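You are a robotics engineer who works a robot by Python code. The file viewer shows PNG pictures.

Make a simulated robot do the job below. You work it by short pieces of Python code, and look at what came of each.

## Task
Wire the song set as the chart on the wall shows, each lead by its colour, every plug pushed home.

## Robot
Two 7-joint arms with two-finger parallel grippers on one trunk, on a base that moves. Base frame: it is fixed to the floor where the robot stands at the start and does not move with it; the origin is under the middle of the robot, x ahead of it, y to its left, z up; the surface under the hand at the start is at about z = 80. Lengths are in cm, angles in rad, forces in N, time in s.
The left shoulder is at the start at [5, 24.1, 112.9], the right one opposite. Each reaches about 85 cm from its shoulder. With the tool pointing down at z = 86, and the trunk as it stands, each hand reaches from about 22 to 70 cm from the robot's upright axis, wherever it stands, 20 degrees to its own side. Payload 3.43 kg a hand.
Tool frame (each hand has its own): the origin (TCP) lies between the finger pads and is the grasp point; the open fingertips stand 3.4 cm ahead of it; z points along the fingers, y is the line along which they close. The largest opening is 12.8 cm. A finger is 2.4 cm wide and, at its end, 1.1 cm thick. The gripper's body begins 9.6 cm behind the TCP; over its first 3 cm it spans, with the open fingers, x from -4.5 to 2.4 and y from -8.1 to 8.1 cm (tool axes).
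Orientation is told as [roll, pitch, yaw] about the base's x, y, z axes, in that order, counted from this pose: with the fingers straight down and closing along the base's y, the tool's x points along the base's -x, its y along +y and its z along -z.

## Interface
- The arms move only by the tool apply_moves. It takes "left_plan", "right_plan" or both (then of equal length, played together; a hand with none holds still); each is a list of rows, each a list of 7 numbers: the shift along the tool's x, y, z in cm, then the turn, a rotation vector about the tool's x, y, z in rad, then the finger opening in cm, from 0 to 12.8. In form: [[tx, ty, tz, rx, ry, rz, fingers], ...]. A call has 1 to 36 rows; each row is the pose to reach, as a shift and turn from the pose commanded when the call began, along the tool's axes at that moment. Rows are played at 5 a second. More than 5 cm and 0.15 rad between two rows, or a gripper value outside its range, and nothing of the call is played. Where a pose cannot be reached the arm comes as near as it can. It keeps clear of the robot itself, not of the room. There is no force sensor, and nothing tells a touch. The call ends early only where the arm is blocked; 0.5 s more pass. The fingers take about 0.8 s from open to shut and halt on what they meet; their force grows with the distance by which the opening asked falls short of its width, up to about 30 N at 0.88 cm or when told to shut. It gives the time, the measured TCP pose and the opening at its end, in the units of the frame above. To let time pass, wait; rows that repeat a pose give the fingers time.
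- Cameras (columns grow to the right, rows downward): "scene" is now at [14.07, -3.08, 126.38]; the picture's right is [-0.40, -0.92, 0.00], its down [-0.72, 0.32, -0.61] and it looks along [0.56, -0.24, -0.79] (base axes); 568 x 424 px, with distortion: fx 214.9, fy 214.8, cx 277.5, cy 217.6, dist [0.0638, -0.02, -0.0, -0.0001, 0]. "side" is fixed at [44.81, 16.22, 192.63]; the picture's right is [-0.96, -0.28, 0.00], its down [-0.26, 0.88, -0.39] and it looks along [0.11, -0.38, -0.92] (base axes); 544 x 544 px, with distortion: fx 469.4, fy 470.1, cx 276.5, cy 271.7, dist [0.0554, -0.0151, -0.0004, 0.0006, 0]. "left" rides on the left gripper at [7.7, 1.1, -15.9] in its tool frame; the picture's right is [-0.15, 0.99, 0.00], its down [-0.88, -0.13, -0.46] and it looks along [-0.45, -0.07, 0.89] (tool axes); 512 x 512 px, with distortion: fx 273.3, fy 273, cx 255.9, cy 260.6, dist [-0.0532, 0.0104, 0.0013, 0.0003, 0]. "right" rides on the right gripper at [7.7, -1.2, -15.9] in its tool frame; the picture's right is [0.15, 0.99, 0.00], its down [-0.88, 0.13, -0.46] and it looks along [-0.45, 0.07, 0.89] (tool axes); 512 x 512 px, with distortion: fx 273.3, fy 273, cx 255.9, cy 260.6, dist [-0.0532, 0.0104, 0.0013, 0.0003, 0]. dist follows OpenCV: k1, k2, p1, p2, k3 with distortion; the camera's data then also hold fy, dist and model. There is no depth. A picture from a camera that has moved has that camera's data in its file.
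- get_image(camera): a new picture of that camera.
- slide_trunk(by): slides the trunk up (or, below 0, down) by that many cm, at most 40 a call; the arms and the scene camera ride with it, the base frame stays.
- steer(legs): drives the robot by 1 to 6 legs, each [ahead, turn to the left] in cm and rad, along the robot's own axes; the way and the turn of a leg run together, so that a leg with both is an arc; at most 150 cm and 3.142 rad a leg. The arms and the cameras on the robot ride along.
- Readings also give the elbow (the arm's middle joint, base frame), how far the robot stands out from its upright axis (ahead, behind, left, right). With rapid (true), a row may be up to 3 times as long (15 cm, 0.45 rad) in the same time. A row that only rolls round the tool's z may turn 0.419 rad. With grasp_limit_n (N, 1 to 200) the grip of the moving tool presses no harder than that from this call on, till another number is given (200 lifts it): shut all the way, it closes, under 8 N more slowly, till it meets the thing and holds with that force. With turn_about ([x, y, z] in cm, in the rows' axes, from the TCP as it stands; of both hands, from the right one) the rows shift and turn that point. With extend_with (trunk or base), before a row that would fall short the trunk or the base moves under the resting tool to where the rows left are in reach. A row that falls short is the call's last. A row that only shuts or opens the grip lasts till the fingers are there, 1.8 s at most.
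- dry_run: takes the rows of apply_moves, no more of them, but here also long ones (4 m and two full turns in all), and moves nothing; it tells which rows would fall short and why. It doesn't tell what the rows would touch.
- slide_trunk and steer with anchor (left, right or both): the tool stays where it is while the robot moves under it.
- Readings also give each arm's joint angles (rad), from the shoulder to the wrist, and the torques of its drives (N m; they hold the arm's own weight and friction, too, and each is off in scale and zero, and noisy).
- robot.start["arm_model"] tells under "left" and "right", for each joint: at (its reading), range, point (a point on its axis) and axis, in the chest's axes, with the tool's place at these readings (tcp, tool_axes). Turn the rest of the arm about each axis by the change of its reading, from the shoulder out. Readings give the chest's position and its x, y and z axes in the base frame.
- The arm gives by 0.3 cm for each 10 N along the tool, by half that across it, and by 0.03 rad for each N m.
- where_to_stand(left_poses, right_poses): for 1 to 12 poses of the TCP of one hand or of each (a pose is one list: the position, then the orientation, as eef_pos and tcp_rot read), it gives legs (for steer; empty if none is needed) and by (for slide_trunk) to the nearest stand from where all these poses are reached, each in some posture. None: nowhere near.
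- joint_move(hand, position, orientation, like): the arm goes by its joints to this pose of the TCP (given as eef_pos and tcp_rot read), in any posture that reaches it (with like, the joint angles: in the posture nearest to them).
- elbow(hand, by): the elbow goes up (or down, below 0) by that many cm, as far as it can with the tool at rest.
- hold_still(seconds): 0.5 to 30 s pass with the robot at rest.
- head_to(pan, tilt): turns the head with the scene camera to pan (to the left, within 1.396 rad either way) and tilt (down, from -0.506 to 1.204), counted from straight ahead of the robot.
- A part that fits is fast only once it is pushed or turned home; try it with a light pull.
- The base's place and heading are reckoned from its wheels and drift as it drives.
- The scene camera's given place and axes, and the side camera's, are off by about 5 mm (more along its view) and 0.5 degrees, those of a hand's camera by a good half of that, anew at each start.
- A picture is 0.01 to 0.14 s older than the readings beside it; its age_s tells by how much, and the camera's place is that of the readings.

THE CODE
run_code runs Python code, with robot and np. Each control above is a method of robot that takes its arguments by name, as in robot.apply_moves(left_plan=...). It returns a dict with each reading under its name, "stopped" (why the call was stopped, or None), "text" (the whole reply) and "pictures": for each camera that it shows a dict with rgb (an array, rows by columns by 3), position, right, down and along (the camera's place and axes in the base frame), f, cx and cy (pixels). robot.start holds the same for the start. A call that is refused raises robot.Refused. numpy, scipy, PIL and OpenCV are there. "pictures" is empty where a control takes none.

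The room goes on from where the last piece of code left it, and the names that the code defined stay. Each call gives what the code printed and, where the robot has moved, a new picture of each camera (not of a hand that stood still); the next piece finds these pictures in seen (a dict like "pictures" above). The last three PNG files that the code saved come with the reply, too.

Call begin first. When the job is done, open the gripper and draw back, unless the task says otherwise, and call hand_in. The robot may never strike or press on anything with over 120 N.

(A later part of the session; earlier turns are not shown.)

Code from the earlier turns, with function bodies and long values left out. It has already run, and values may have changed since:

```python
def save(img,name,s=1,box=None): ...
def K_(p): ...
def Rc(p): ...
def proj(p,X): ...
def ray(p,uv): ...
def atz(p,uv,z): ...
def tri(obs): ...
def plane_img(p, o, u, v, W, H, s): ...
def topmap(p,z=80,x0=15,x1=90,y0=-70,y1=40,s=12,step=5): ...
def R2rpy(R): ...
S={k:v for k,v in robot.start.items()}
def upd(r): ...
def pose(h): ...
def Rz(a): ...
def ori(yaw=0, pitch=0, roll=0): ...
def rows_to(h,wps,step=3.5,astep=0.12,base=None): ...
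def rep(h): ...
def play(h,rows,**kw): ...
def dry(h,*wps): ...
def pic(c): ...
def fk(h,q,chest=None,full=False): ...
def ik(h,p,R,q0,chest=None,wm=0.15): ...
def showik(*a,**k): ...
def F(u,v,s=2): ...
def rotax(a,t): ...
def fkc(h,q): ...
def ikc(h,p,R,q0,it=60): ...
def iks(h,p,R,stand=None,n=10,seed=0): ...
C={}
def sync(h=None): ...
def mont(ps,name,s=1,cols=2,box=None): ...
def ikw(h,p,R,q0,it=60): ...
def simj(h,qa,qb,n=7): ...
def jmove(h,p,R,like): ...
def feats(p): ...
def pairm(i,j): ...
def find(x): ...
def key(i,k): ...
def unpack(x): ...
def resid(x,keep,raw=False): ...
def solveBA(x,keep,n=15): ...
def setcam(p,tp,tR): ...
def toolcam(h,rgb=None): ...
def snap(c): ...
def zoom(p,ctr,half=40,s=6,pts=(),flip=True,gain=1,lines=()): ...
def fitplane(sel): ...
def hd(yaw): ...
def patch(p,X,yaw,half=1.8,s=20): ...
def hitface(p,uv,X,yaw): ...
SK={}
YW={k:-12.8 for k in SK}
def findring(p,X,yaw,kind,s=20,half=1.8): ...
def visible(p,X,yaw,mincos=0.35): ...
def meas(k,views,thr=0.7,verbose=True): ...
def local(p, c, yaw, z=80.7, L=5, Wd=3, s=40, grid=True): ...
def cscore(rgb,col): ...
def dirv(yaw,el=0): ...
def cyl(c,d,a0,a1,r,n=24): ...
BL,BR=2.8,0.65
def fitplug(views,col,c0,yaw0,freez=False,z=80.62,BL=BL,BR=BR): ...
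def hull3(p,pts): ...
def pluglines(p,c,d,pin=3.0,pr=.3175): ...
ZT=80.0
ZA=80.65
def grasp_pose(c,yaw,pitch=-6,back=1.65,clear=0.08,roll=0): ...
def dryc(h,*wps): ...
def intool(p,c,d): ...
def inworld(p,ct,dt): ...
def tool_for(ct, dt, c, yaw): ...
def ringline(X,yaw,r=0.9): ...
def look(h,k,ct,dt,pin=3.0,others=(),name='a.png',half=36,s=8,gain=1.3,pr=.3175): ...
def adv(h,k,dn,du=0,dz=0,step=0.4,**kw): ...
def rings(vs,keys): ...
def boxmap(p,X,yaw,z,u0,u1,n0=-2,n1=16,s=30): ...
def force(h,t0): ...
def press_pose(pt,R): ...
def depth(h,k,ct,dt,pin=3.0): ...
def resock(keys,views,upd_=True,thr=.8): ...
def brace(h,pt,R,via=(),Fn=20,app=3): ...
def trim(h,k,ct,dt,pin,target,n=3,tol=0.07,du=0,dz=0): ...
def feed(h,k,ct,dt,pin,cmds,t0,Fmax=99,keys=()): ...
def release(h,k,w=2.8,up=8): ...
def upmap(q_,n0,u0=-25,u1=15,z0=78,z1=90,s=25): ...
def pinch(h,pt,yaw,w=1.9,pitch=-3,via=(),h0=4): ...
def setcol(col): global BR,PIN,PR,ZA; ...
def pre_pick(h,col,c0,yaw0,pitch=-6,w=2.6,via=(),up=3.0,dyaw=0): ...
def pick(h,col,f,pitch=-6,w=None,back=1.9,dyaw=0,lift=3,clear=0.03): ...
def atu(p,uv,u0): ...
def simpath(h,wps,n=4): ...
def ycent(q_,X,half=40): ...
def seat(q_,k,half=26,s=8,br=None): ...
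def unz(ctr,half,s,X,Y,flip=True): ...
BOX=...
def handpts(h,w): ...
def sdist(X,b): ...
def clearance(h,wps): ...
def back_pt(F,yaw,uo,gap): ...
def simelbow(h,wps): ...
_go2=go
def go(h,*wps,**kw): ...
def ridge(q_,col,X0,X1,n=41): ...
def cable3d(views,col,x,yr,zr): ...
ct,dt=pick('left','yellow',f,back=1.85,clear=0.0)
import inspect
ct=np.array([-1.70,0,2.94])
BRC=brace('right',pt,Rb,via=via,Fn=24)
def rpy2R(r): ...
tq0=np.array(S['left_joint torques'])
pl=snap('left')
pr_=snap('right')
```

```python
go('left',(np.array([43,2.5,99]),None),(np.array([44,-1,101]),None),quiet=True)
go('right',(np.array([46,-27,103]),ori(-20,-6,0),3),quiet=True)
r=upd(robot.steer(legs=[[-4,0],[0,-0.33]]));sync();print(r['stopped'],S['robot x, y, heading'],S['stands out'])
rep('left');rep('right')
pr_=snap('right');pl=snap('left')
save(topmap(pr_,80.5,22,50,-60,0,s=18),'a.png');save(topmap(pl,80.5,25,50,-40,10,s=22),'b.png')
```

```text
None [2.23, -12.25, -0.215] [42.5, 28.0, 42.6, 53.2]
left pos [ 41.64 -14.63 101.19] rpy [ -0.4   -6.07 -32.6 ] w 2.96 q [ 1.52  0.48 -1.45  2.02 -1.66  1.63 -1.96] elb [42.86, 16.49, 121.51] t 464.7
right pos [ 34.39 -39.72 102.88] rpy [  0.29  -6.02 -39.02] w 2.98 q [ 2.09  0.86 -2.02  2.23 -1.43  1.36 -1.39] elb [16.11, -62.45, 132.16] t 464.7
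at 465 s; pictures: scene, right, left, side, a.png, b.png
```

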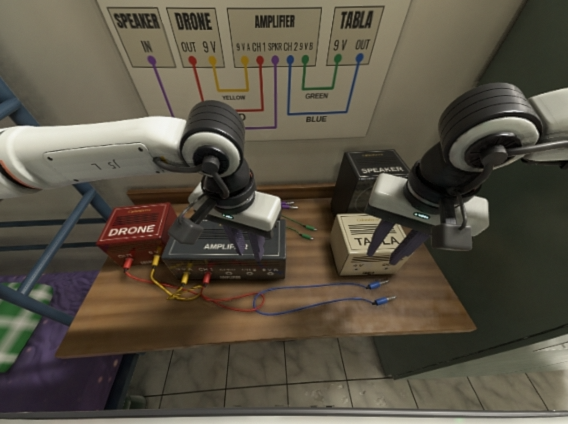

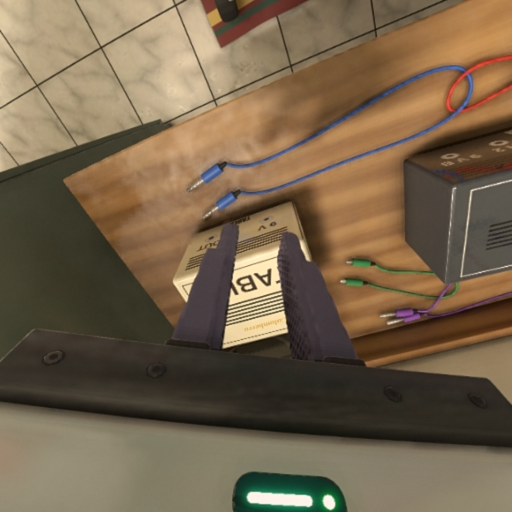

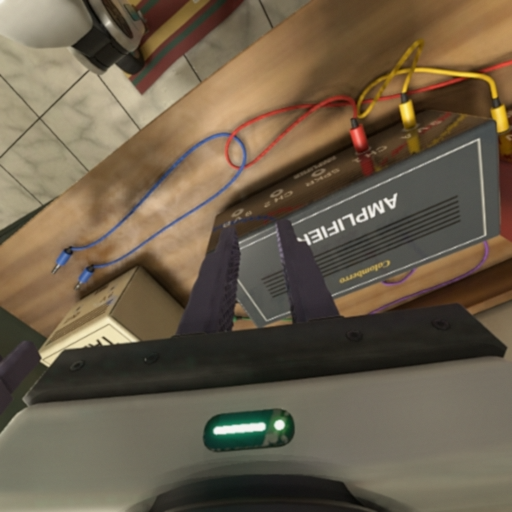

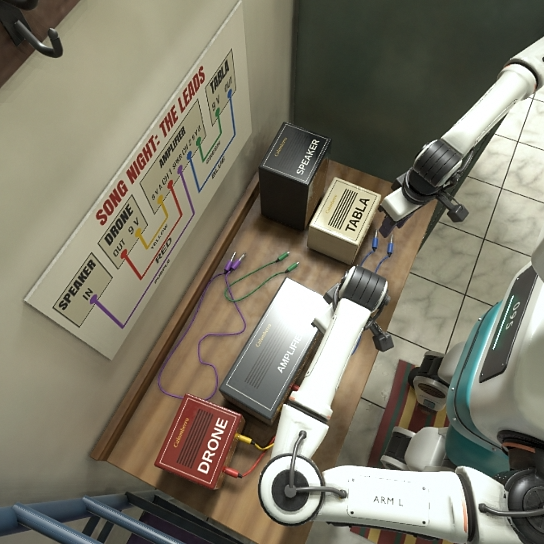

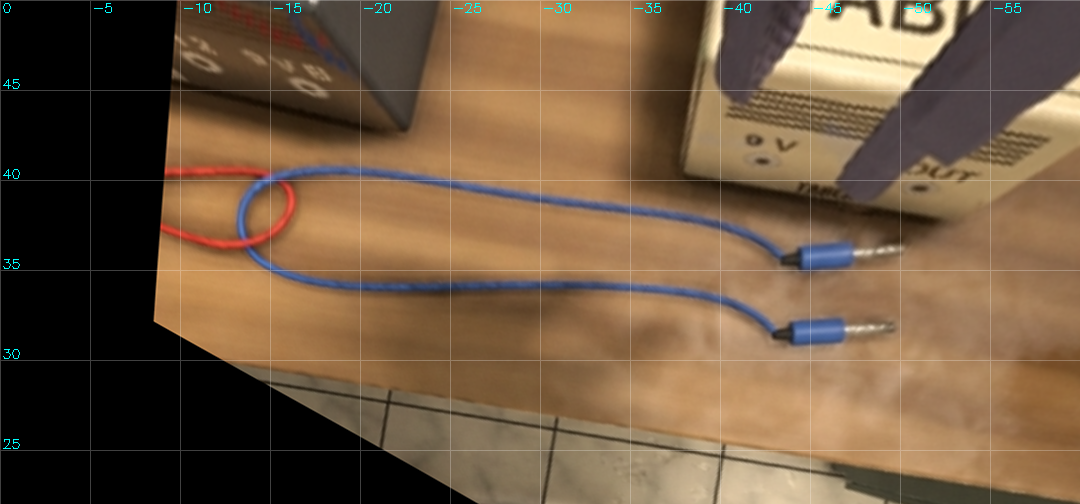

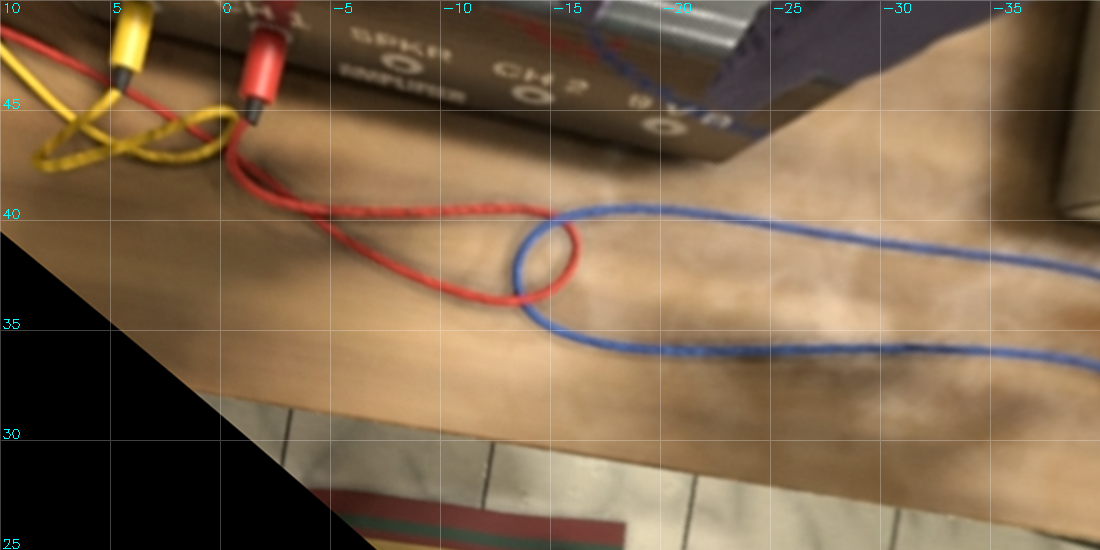

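```python
setcol('blue')
fC=fitplug([pr_],'blue',[35.9,-47.4],-85,z=ZA+.05,BR=BR);fD=fitplug([pr_],'blue',[31.7,-47],-87,z=ZA+.05,BR=BR);print(fC,fD)
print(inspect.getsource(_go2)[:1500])
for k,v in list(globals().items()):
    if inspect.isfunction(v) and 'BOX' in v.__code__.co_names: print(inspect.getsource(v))
```

```text
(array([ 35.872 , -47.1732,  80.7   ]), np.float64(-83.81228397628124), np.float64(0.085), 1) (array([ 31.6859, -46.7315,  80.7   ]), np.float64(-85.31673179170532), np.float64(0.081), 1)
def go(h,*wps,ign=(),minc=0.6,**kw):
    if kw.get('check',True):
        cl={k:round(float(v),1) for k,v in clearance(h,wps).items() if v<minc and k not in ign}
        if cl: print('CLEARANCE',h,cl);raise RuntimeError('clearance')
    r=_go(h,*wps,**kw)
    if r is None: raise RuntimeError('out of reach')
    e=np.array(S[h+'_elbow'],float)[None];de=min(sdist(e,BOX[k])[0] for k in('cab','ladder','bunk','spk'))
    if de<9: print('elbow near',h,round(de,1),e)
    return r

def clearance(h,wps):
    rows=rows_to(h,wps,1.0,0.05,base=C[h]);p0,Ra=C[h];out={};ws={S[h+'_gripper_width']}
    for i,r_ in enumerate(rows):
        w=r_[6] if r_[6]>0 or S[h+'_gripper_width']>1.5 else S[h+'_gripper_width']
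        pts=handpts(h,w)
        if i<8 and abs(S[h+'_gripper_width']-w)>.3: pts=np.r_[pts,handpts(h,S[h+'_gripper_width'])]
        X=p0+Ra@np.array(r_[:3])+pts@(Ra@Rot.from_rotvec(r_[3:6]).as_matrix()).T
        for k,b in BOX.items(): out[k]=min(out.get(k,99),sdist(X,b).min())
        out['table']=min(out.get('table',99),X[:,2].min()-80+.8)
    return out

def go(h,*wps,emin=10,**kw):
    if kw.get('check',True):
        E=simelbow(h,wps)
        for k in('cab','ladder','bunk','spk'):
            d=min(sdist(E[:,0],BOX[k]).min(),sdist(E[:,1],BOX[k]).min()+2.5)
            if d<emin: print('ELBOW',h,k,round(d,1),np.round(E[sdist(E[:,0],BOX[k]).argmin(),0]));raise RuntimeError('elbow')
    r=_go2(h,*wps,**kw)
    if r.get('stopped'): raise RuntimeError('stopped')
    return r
at 465 s; pictures: none, as the robot has not moved
```

```python
def clr(h,p,R,w):
    X=p+handpts(h,w)@R.T
    o={k:round(float(sdist(X,b).min()),2) for k,b in BOX.items()};o['table']=round(X[:,2].min()-80,2)
    return {k:v for k,v in o.items() if v<4}
for rl in(-12,-6,0,6,12):
    pp,RR=grasp_pose(fC[0],fC[1],-6,1.85,0.03,roll=rl);print(rl,pp,clr('right',pp,RR,2.4),clr('right',pp+[0,0,3],RR,2.4))
```

```text
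-12 [ 36.2532 -44.9658  83.5368] {'tabla': -1.9, 'table': np.float64(-0.37)} {'tabla': -1.56, 'table': np.float64(2.63)}
-6 [ 35.9432 -44.9995  83.5368] {'tabla': -1.05, 'table': np.float64(-0.19)} {'tabla': -0.84, 'table': np.float64(2.81)}
0 [ 35.6398 -45.0323  83.5368] {'tabla': -0.2, 'table': np.float64(0.03)} {'tabla': -0.2, 'table': np.float64(3.03)}
6 [ 35.3365 -45.0652  83.5368] {'tabla': 0.18, 'table': np.float64(-0.19)} {'tabla': 0.18, 'table': np.float64(2.81)}
12 [ 35.0264 -45.0988  83.5368] {'tabla': 0.44, 'table': np.float64(-0.37)} {'tabla': 0.44, 'table': np.float64(2.63)}
at 465 s; pictures: none, as the robot has not moved
```

```python
go('left',(np.array([47,4,101]),ori(-13,-6,0)),quiet=True)
ZA=ZT+0.2
res=pinch('right',[39.3,-28],-98,w=1.9,pitch=-3,via=[(np.array([36,-32,97]),ori(-80,-4,0),1.9)])
save(zoom(res[2],proj(res[2],np.array([39.3,-28,80.2]))[0],50,6),'a.png')
```

```text
right pos [ 39.2  -27.92  83.45] rpy [  0.06  -3.15 -97.92] w 0.32 q [ 1.62  0.28 -2.15  1.77 -1.65  1.06 -0.15] elb [30.12, -50.08, 123.24] t 471.2
at 471 s; pictures: scene, right, left, side, a.png
```

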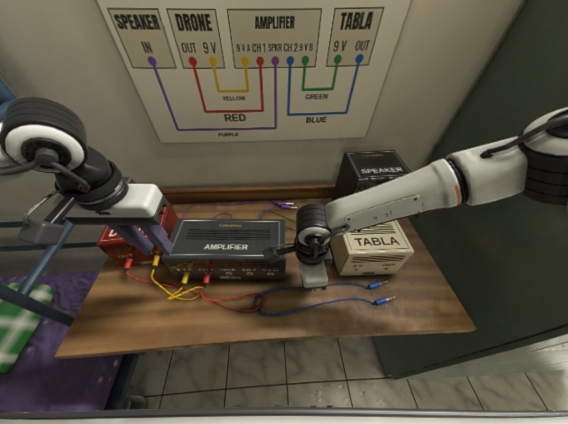

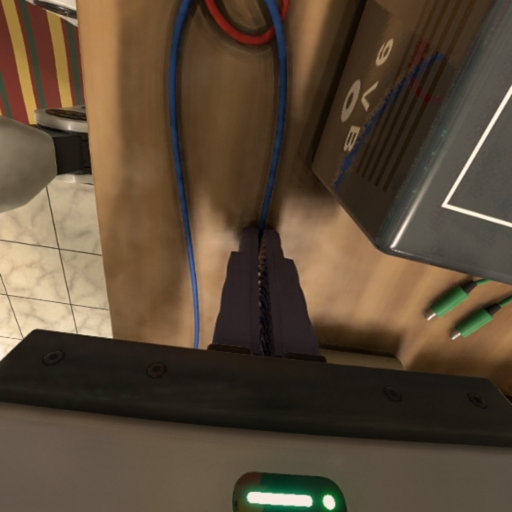

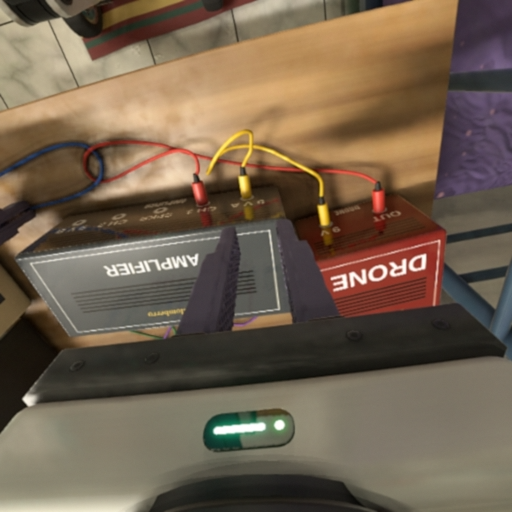

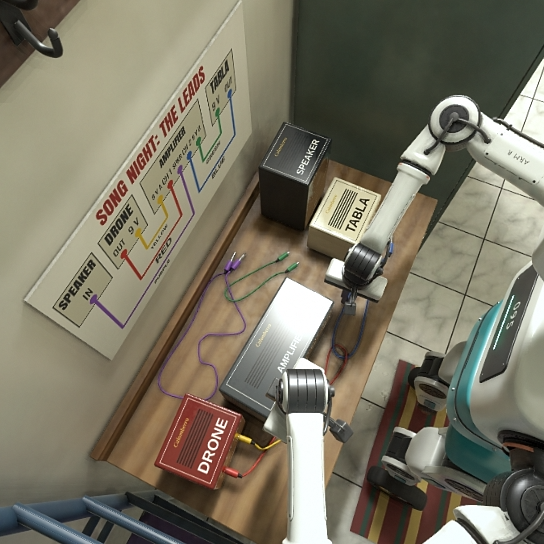

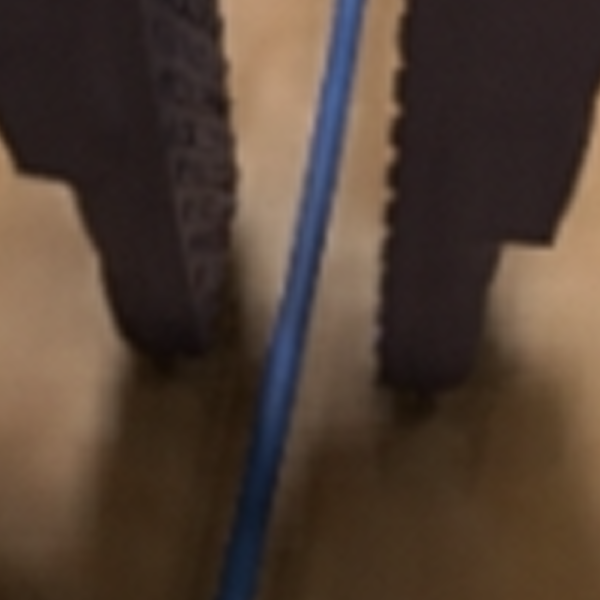

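```python
go('right',(np.array([38.9,-27,85]),None),(np.array([38.8,-22,85.2]),None),(np.array([40,-14,85.2]),None),step=1.5,quiet=True)
go('right',(np.array([40,-14,84.4]),None),(None,None,2.0),hold=1,quiet=True)
go('right',(np.array([39,-14,91]),None),(np.array([38,-28,96]),None),quiet=True)
pr_=snap('right')
save(topmap(pr_,80.5,24,50,-52,2,s=20),'a.png')
```

```text
at 477 s; pictures: scene, right, side, a.png
```

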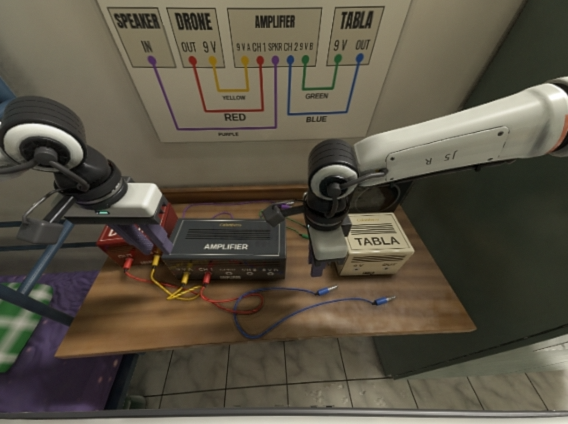

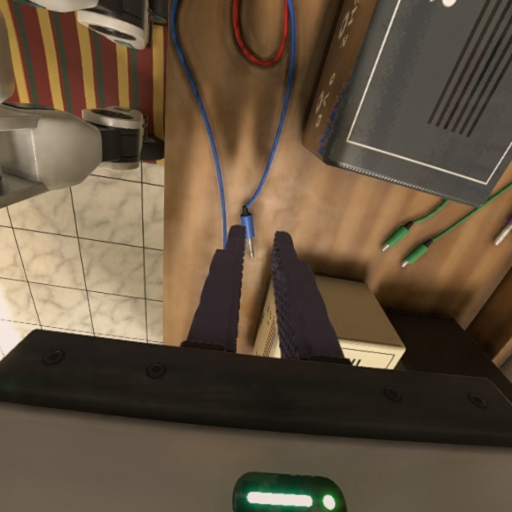

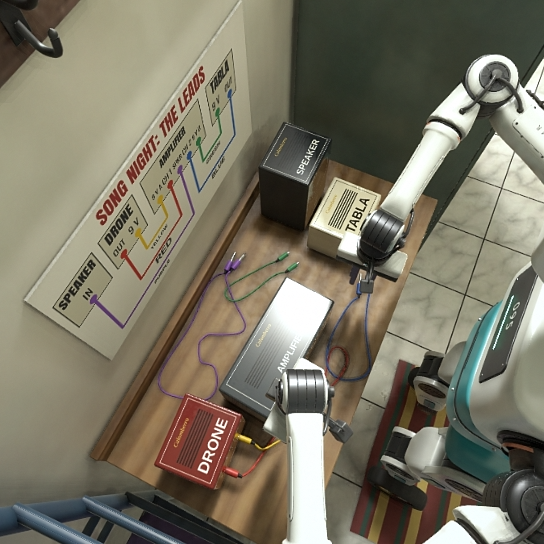

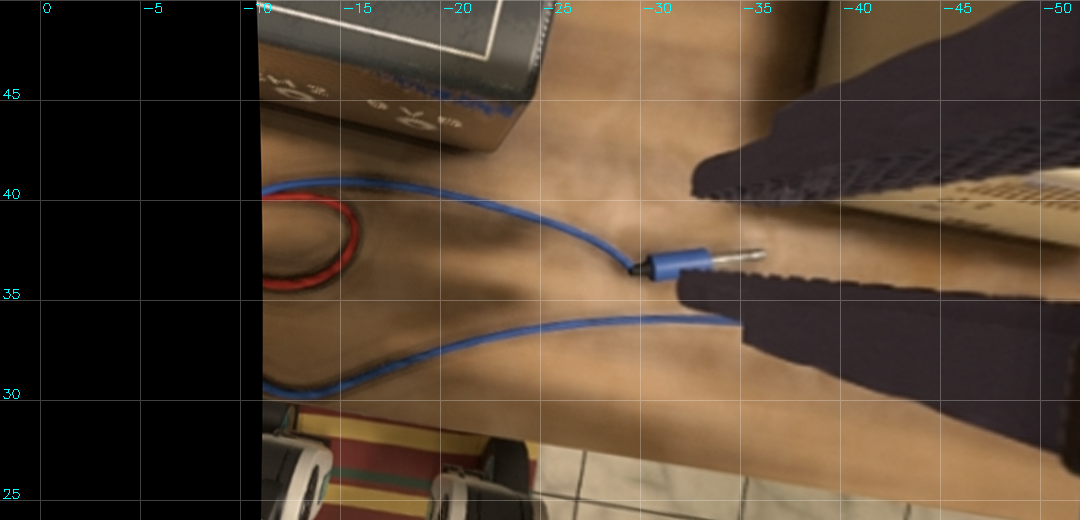

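```python
TV=[]
for ps,yw,pt_ in (([33,-38,90],-50,-20),([31,-43,88],-15,-30),([31,-49,87],-5,-35),([31.5,-51,89],20,-20),([32,-46,88],-9,-6)):
    try:
        go('right',(np.array(ps,float),ori(yw,pt_),7),quiet=True);TV.append(snap('right'))
    except RuntimeError as e: print(ps,e)
print(len(TV));old={k:SK[k].copy() for k in('t9','tOUT')}
for k in('t9','tOUT'):
    obs=meas(k,TV);print(SK[k]-old[k])
d=SK['t9']-SK['tOUT'];print('yaw',np.degrees(np.arctan2(-d[0],d[1])),np.linalg.norm(d))
save(np.vstack([np.hstack([zoom(q_,proj(q_,SK[k])[0],20,5,lines=[ringline(SK[k],YW[k])]) for q_ in TV]) for k in('t9','tOUT')]),'a.png')
```

```text
ELBOW right cab 6.8 [ 17. -64. 126.]
[31, -43, 88] elbow
ELBOW right cab 6.6 [ 16. -64. 127.]
[31, -49, 87] elbow
ELBOW right cab 6.6 [ 12. -66. 128.]
[31.5, -51, 89] elbow
ELBOW right cab 6.7 [ 15. -64. 130.]
[32, -46, 88] elbow
1
t9 few 1
[0. 0. 0.]
tOUT few 1
[0. 0. 0.]
yaw -9.350106863389954 7.904405626379282
at 479 s; pictures: scene, right, side, a.png
```

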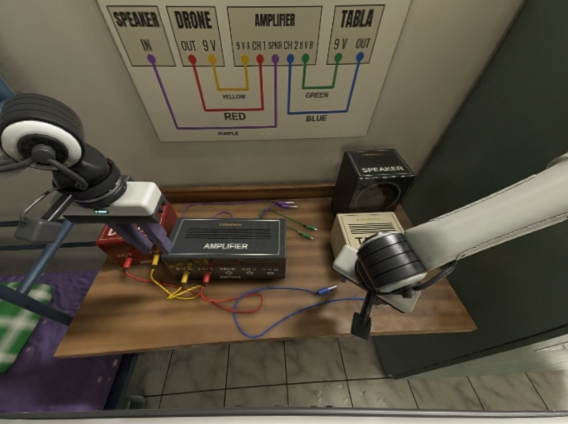

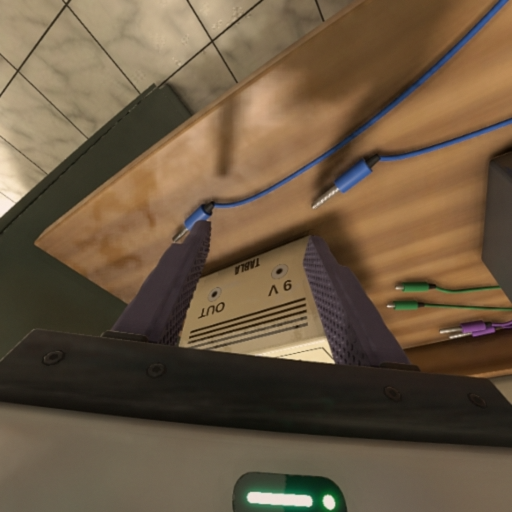

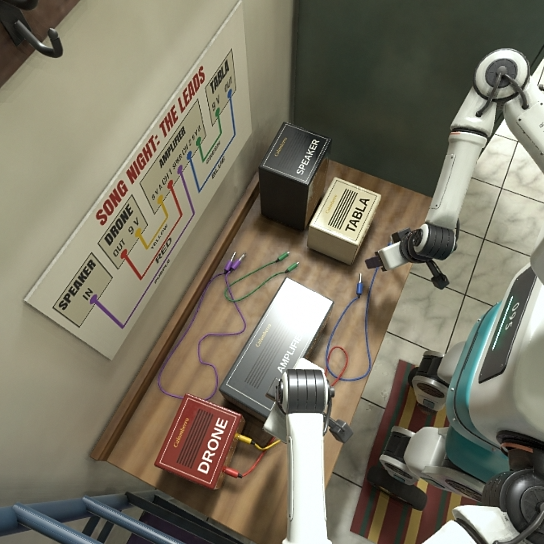

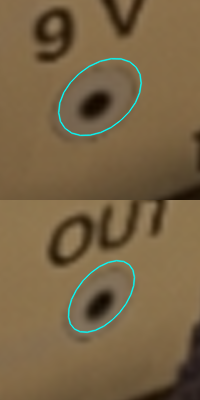

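```python
r=upd(robot.steer(legs=[[0,-0.28]],anchor='both'));sync();print(r['stopped'],S['robot x, y, heading'],S['stands out'])
rep('left');rep('right')
TV=[snap('right')]
for ps,yw,pt_ in (([31,-43,88],-15,-30),([31,-49,87],-5,-35),([31.5,-51,89],20,-20),([32,-46,88],-9,-6)):
    try:
        go('right',(np.array(ps,float),ori(yw,pt_),7),quiet=True);TV.append(snap('right'));print(S['right_elbow'])
    except RuntimeError as e: print(ps,e)
print(len(TV))
for k in('t9','tOUT'):
    obs=meas(k,TV);print(SK[k]-old[k])
d=SK['t9']-SK['tOUT'];print('yaw',np.degrees(np.arctan2(-d[0],d[1])),np.linalg.norm(d))
save(np.vstack([np.hstack([zoom(q_,proj(q_,SK[k])[0],20,5,lines=[ringline(SK[k],YW[k])]) for q_ in TV]) for k in('t9','tOUT')]),'a.png')
```

```text
None [2.95, -12.15, -0.509] [42.8, 28.0, 61.4, 37.5]
left pos [ 46.81   3.76 100.92] rpy [  0.    -6.02 -13.58] w 2.96 q [ 1.44  1.58 -1.36  2.39 -1.61  1.57 -2.06] elb [35.15, 32.86, 122.57] t 482.6
right pos [ 32.75 -38.18  89.89] rpy [ -0.06 -19.65 -50.53] w 6.95 q [ 1.78  0.27 -2.13  2.08 -1.95  1.25 -0.86] elb [18.03, -56.18, 127.47] t 482.6
[9.23, -63.4, 124.74]
[-0.45, -66.36, 121.43]
[0.56, -66.16, 125.79]
[9.6, -63.23, 125.41]
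5
t9 [ 39.59 -41.65  83.98] 4 rms px 0.43
[ 0.2601  0.0243 -0.4414]
tOUT [ 38.19 -49.55  84.  ] 4 rms px 0.35
[ 0.1509 -0.0806 -0.4396]
yaw -9.998284092329355 8.026149472726027
at 488 s; pictures: scene, right, side, a.png
```

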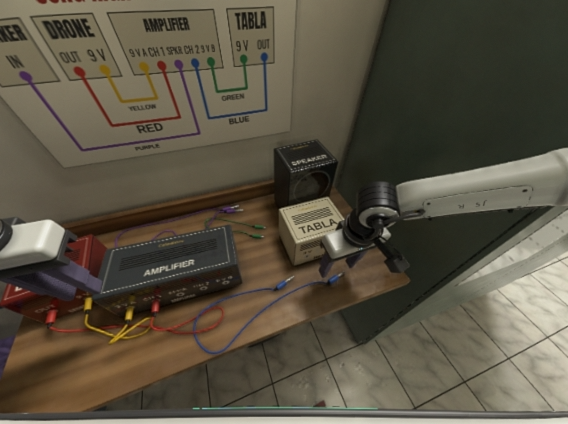

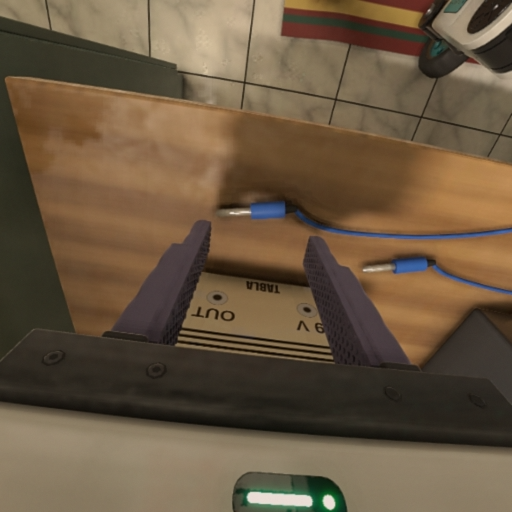

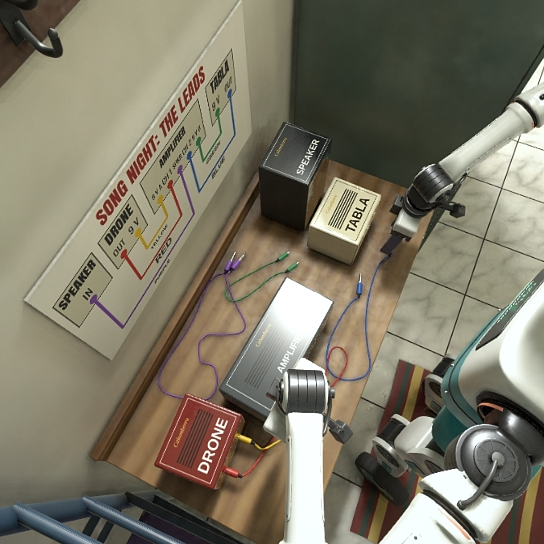

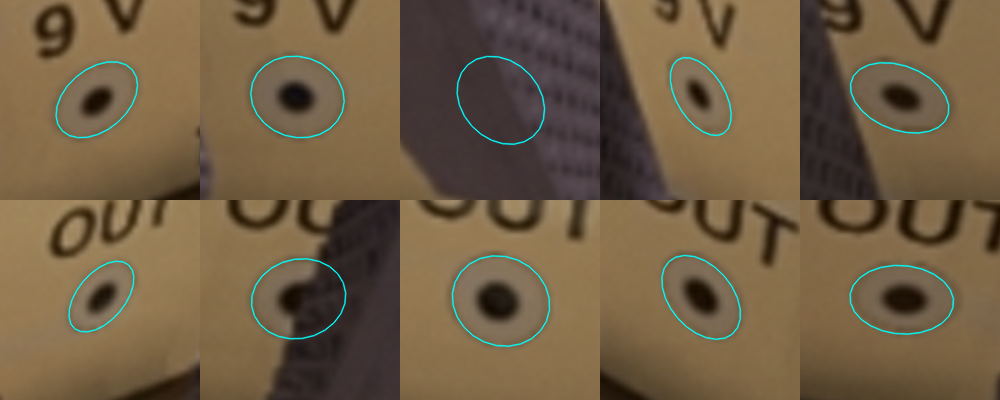

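```python
SK['t9'][2]=SK['tOUT'][2]=84.0;YW['t9']=YW['tOUT']=-9.9
TAB0=((SK['t9']+SK['tOUT'])[:2]/2,-9.9);BOX['tabla'][0]=TAB0[0].copy();BOX['tabla'][1]=-9.9
f,p=pre_pick('right','blue',fD[0],fD[1],pitch=-6,w=2.6,via=[(np.array([30.5,-44,89]),ori(-50,-6),2.6)])
save(zoom(p,proj(p,f[0])[0],42,7,lines=pluglines(p,f[0],dirv(f[1]),PIN,PR)),'a.png')
```

```text
fit (array([ 31.5061, -46.7423,  80.73  ]), np.float64(-87.14225540530339), np.float64(0.11), 1)
at 491 s; pictures: scene, right, side, a.png
```

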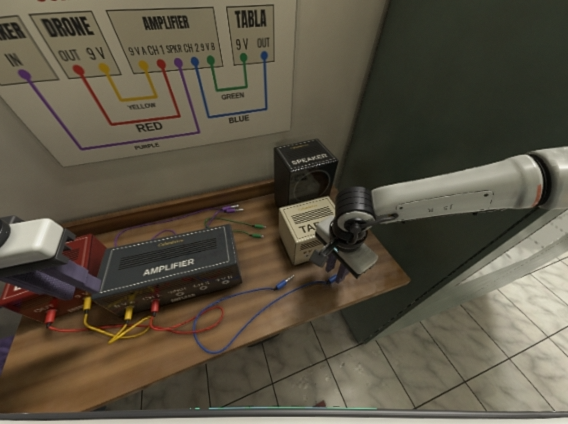

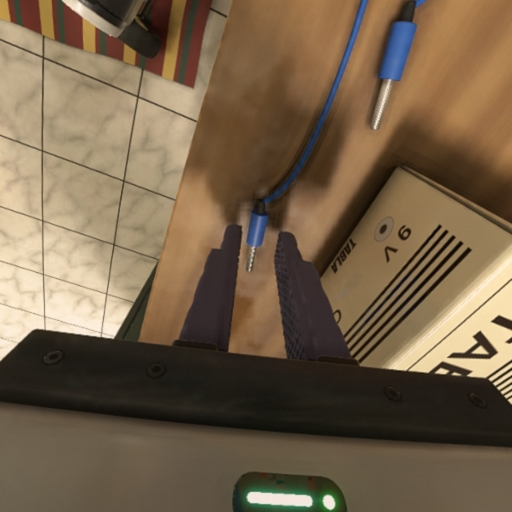

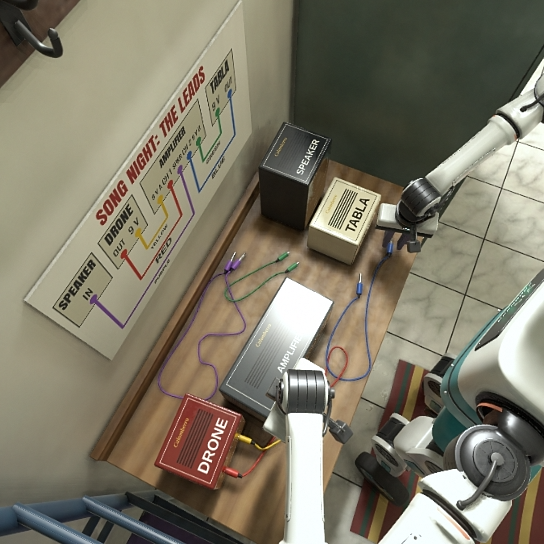

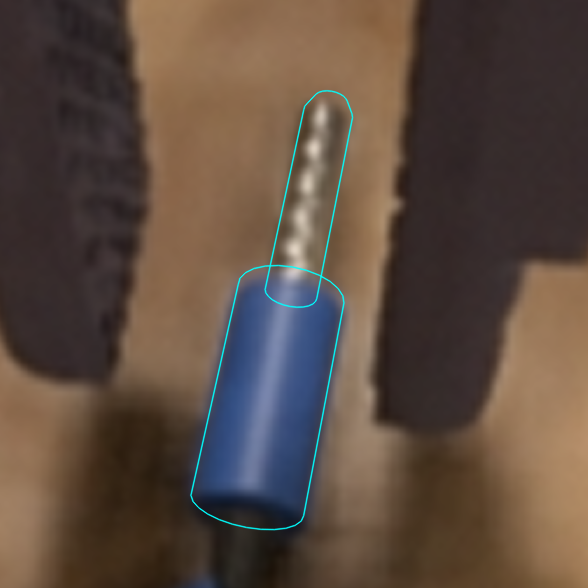

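```python
ct,dt=pick('right','blue',f,-6,back=1.85,clear=0)
nt,ut=hd(YW['tOUT'])
pp,RR=tool_for(ct,dt,SK['tOUT']-(PIN+1.2)*nt,YW['tOUT']);print(pp)
go('right',(np.array([30.8,-46,87.5]),ori(-45,-6)),(pp,RR),step=1.5)
vs=look('right','tOUT',ct,dt,PIN,name='b.png',pr=PR,half=44,s=7)
```

```text
right pos [ 31.09 -44.62  86.5 ] rpy [  0.11  -5.9  -87.15] w 1.27 q [ 1.64  0.54 -2.08  1.91 -1.75  1.18 -0.71] elb [12.29, -61.47, 123.51] t 495.3
in hand [-1.8671 -0.0078  3.0385] [-0.9946 -0.0002  0.1034] tcp z -0.027735407149521052
[ 31.9173 -48.4556  86.8291]
right pos [ 31.88 -48.51  86.82] rpy [ 0.06 -5.9  -9.74] w 1.27 q [ 1.69  0.68 -2.15  1.9  -1.75  0.99 -2.21] elb [8.5, -63.78, 125.26] t 498.3
tip-socket n,u,z [-1.21 -0.09 -0.02] axis u,z deg [ 0.2 -0. ]
at 498 s; pictures: scene, right, side, a.png, b.png
```

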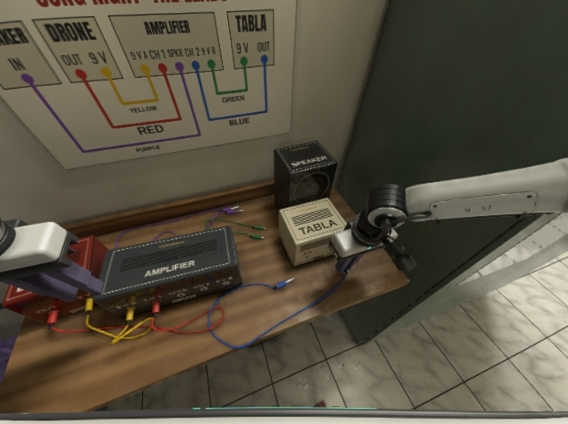

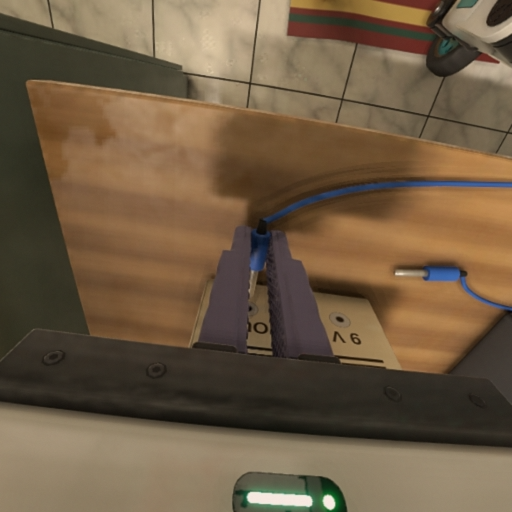

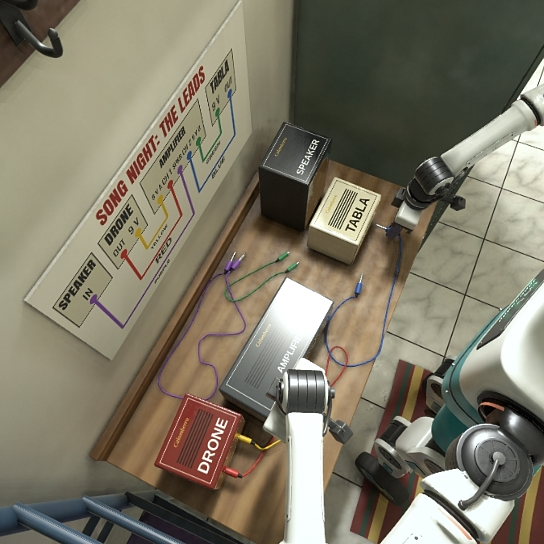

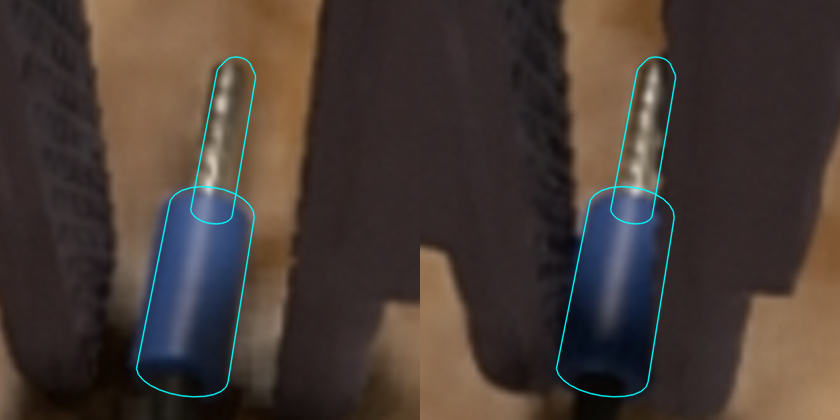

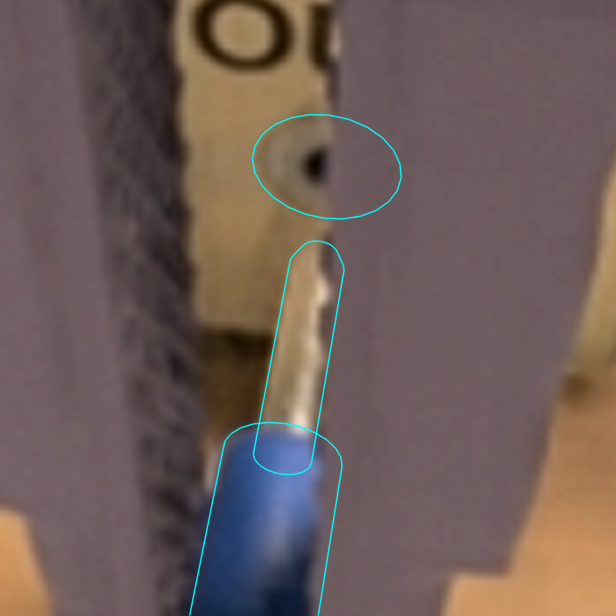

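```python
for yw in(-80,-72,-65):
    via=[(np.array([42,-12,102]),ori(-40,-8),7),(np.array([37,-28,97]),ori(yw,-15),7),(np.array([34.8,-34.5,89.8]),ori(yw,-18),7)]
    t_=robot.dry_run(left_plan=rows_to('left',via,8,0.3,base=C['left']))['text'] if False else dryc('left',*via);print(yw,t_)
```

```text
-80 every row is in reach
-72 every row is in reach
-65 every row is in reach
at 498 s; pictures: scene, side
```

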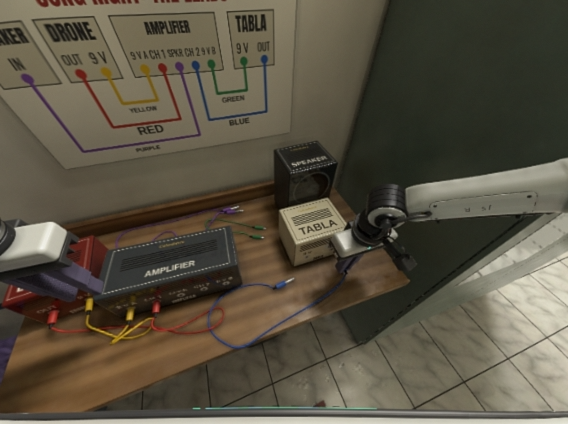

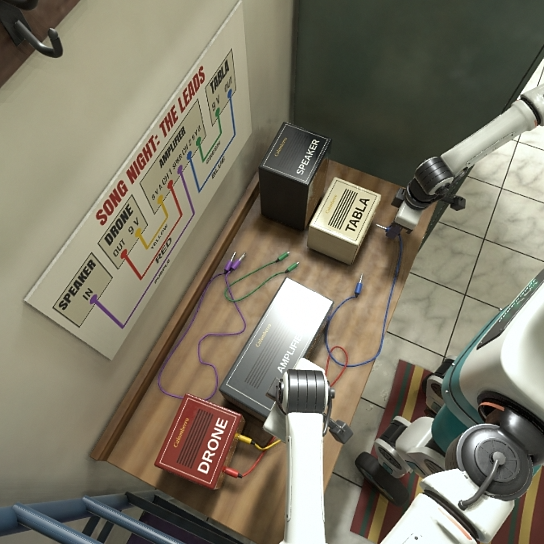

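```python
via=[(np.array([42,-12,102]),ori(-40,-8),7),(np.array([37,-28,97]),ori(-80,-15),7),(np.array([34.8,-34.5,89.8]),ori(-80,-20),7)]
go('left',*via)
p=trim('right','tOUT',ct,dt,PIN,-0.8)
vs=look('right','tOUT',ct,dt,PIN,others=['left'],pr=PR,half=44,s=7)
```

```text
left pos [ 35.07 -34.52  89.77] rpy [  0.17 -20.   -79.87] w 6.97 q [ 1.27  0.33 -1.63  1.93 -2.13  1.27 -2.38] elb [47.64, -0.06, 113.87] t 502.3
trim [-0.69  0.01  0.11] -0.8
tip-socket n,u,z [-0.69  0.01  0.11] axis u,z deg [0.1 0.1]
at 505 s; pictures: scene, right, left, side, a.png
```

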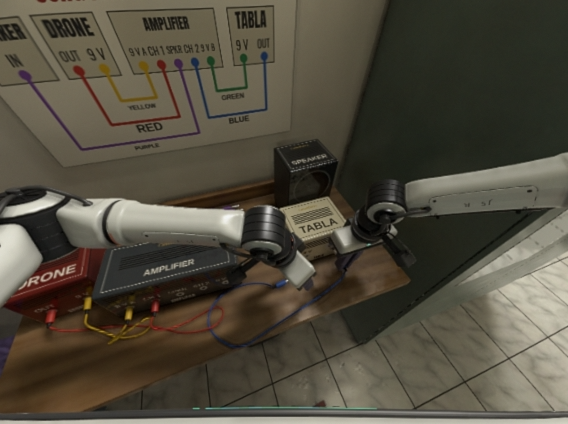

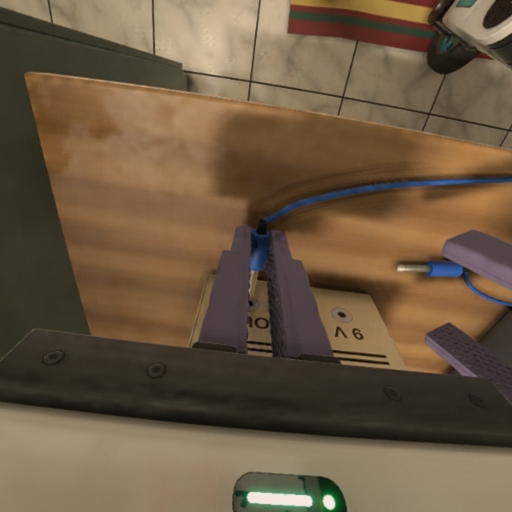

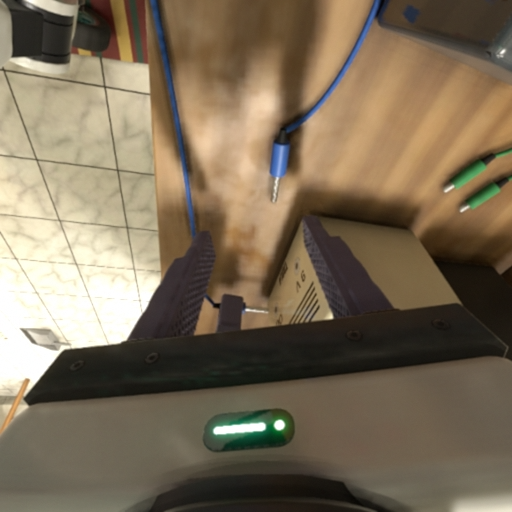

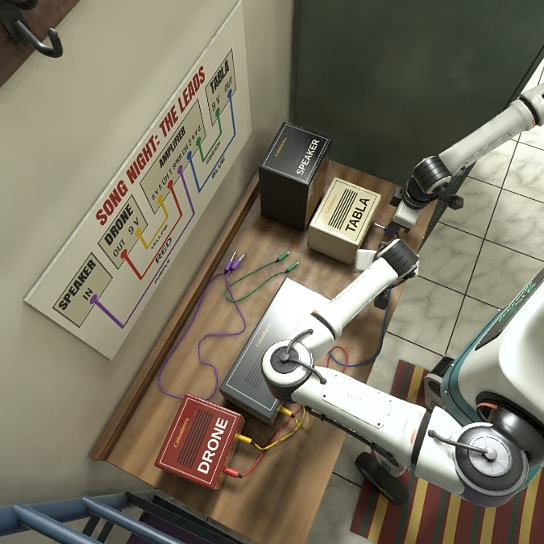

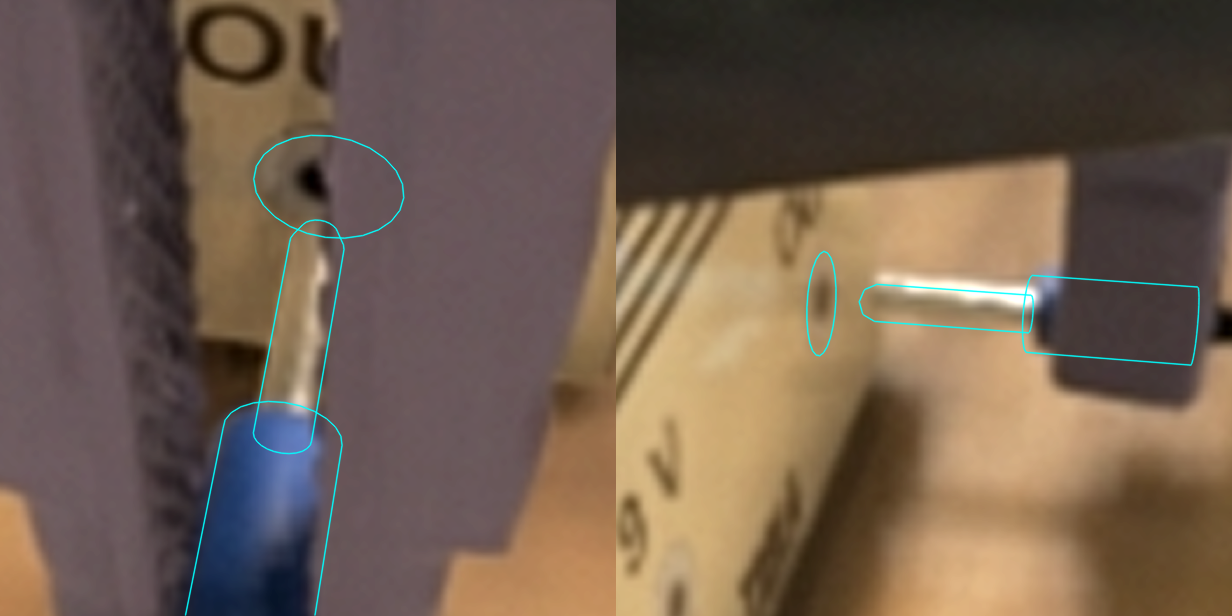

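```python
from scipy.spatial import cKDTree
def dense(h,w):
    P_=[handpts(h,w)]
    P_.append(np.array([[a,b,z] for a in np.linspace(-4.5,2.4,5) for b in np.linspace(-7.6,7.6,11) for z in np.linspace(-9.6,-17,5)]))
    P_.append(np.array([[5.5*np.cos(t),5.5*np.sin(t),z] for t in np.arange(0,6.28,.39) for z in np.arange(-17,-30,-1.5)]))
    P_.append(np.array([[a,b+(1.1 if h=='left' else -1.2),z] for a in np.linspace(3,11,6) for b in(-2.6,0,2.6) for z in(-14,-16.5,-19)]))
    return np.vstack(P_)
def hh(pL,RL,wL,pR,RR_,wR):
    return cKDTree(pL+dense('left',wL)@RL.T).query(pR+dense('right',wR)@RR_.T)[0].min()
ptb=np.r_[TAB0[0]+8*nt-1.5*ut,92.1]
pend=C['right'][0]+4.0*nt
for yw,pi,rl in((-10,0,-25),(-25,-5,-25),(-40,-10,-20),(-60,-25,-10),(-80,-30,0),(-100,-30,0),(-60,-15,-15),(-45,-20,-25)):
    Rb=ori(yw,pi,rl);pb=press_pose(ptb,Rb)
    print(yw,pi,rl,'hh %.1f'%hh(pb,Rb,0,pend,C['right'][1],1.3),clr('left',pb,Rb,0),dryc('left',(np.array([35,-33,98]),None,0),(pb+[0,4,5],Rb),(pb,Rb))[:90])
```

```text
Traceback (most recent call last):
  File "code131", line 10, in <module>
    ptb=np.r_[TAB0[0]+8*nt-1.5*ut,92.1]
              ~~~~~~~^~~~~
ValueError: operands could not be broadcast together with shapes (2,) (3,)
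at 505 s; pictures: none, as the robot has not moved
```

```python
ptb=np.r_[TAB0[0],92.1]+8*nt-1.5*ut
pend=C['right'][0]+4.0*nt
for yw,pi,rl in((-10,0,-25),(-25,-5,-25),(-40,-10,-20),(-60,-25,-10),(-80,-30,0),(-100,-30,0),(-60,-15,-15),(-45,-20,-25),(-80,-25,10)):
    Rb=ori(yw,pi,rl);pb=press_pose(ptb,Rb)
    print(yw,pi,rl,'z axis',np.round(Rb[:,2],2),'hh %.1f'%hh(pb,Rb,0,pend,C['right'][1],1.3),clr('left',pb,Rb,0),dryc('left',(np.array([35,-33,98]),None,0),(pb+[0,4,5],Rb),(pb,Rb))[:90])
```

```text
-10 0 -25 z axis [-0.07 -0.42 -0.91] hh 3.3 {'tabla': -0.04, 'spk': 3.43} every row is in reach
-25 -5 -25 z axis [-0.11 -0.42 -0.9 ] hh 3.1 {'tabla': -0.04, 'spk': 2.31} every row is in reach
-40 -10 -20 z axis [-0.09 -0.37 -0.93] hh 1.5 {'tabla': -0.03, 'spk': 1.21} every row is in reach
-60 -25 -10 z axis [ 0.06 -0.45 -0.89] hh 0.4 {'tabla': -0.02, 'spk': 2.61} every row is in reach
-80 -30 0 z axis [ 0.09 -0.49 -0.87] hh 0.3 {'tabla': 0.0, 'spk': 3.39} every row is in reach
-100 -30 0 z axis [-0.09 -0.49 -0.87] hh 0.7 {'tabla': 0.0, 'spk': 1.87} left hand would fall short: row 4, 5 (row 4: joint 7 at its end (1 is at the shoulder); sh
-60 -15 -15 z axis [-0.1  -0.35 -0.93] hh 1.3 {'tabla': -0.02, 'spk': 1.45} every row is in reach
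-45 -20 -25 z axis [-0.08 -0.52 -0.85] hh 2.0 {'tabla': -0.04, 'spk': 1.83} every row is in reach
-80 -25 10 z axis [ 0.24 -0.38 -0.89] hh 0.2 {'tabla': -0.02} every row is in reach
at 505 s; pictures: scene, side
```

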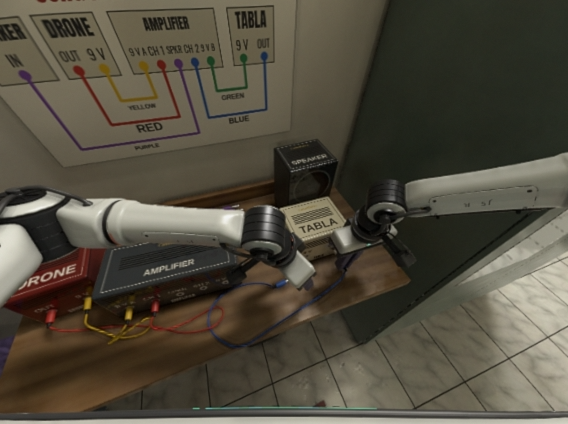

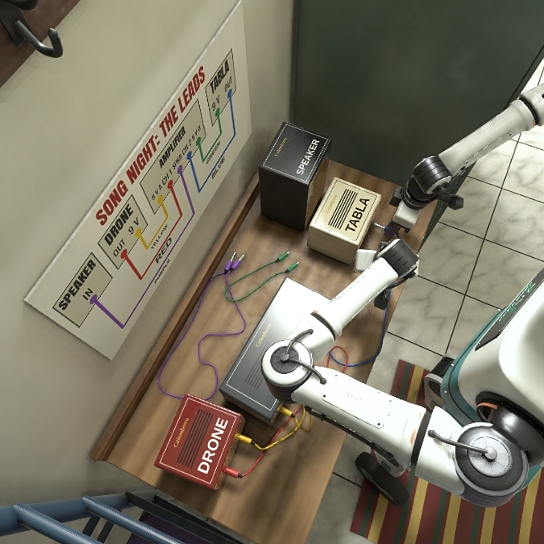

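```python
Rb=ori(-10,0,-25);pb=press_pose(ptb,Rb)
via=[(np.array([35,-31,98]),None,0),(np.array([42,-33,101]),ori(-40,-8,-15),0),(pb+[0,3,5],Rb,0)]
BRC=brace('left',ptb,Rb,via=via,Fn=24)
p=snap('right');resock(['t9'],[p],upd_=False)
ct=np.array([-1.80,0,2.97])
p=trim('right','tOUT',ct,dt,PIN,-0.4,du=0.03)
vs=look('right','tOUT',ct,dt,PIN,pr=PR,half=44,s=7)
```

```text
left pos [ 46.79 -46.99  98.45] rpy [-24.87  -0.11  -9.97] w 0.0 q [ 1.37  0.09 -1.33  1.17 -1.75  1.26 -1.79] elb [45.55, -7.49, 117.04] t 509.1
brace cmd dz -1.6 at [ 0.19  0.06 -0.14] F [ -0.8  -4.5 -23.6]
   right t9 dn,du [-0.03  0.06] 0.91
trim [-0.4   0.09 -0.  ] -0.4
tip-socket n,u,z [-0.4   0.09 -0.  ] axis u,z deg [0.1 0.2]
at 517 s; pictures: scene, right, left, side, a.png
```

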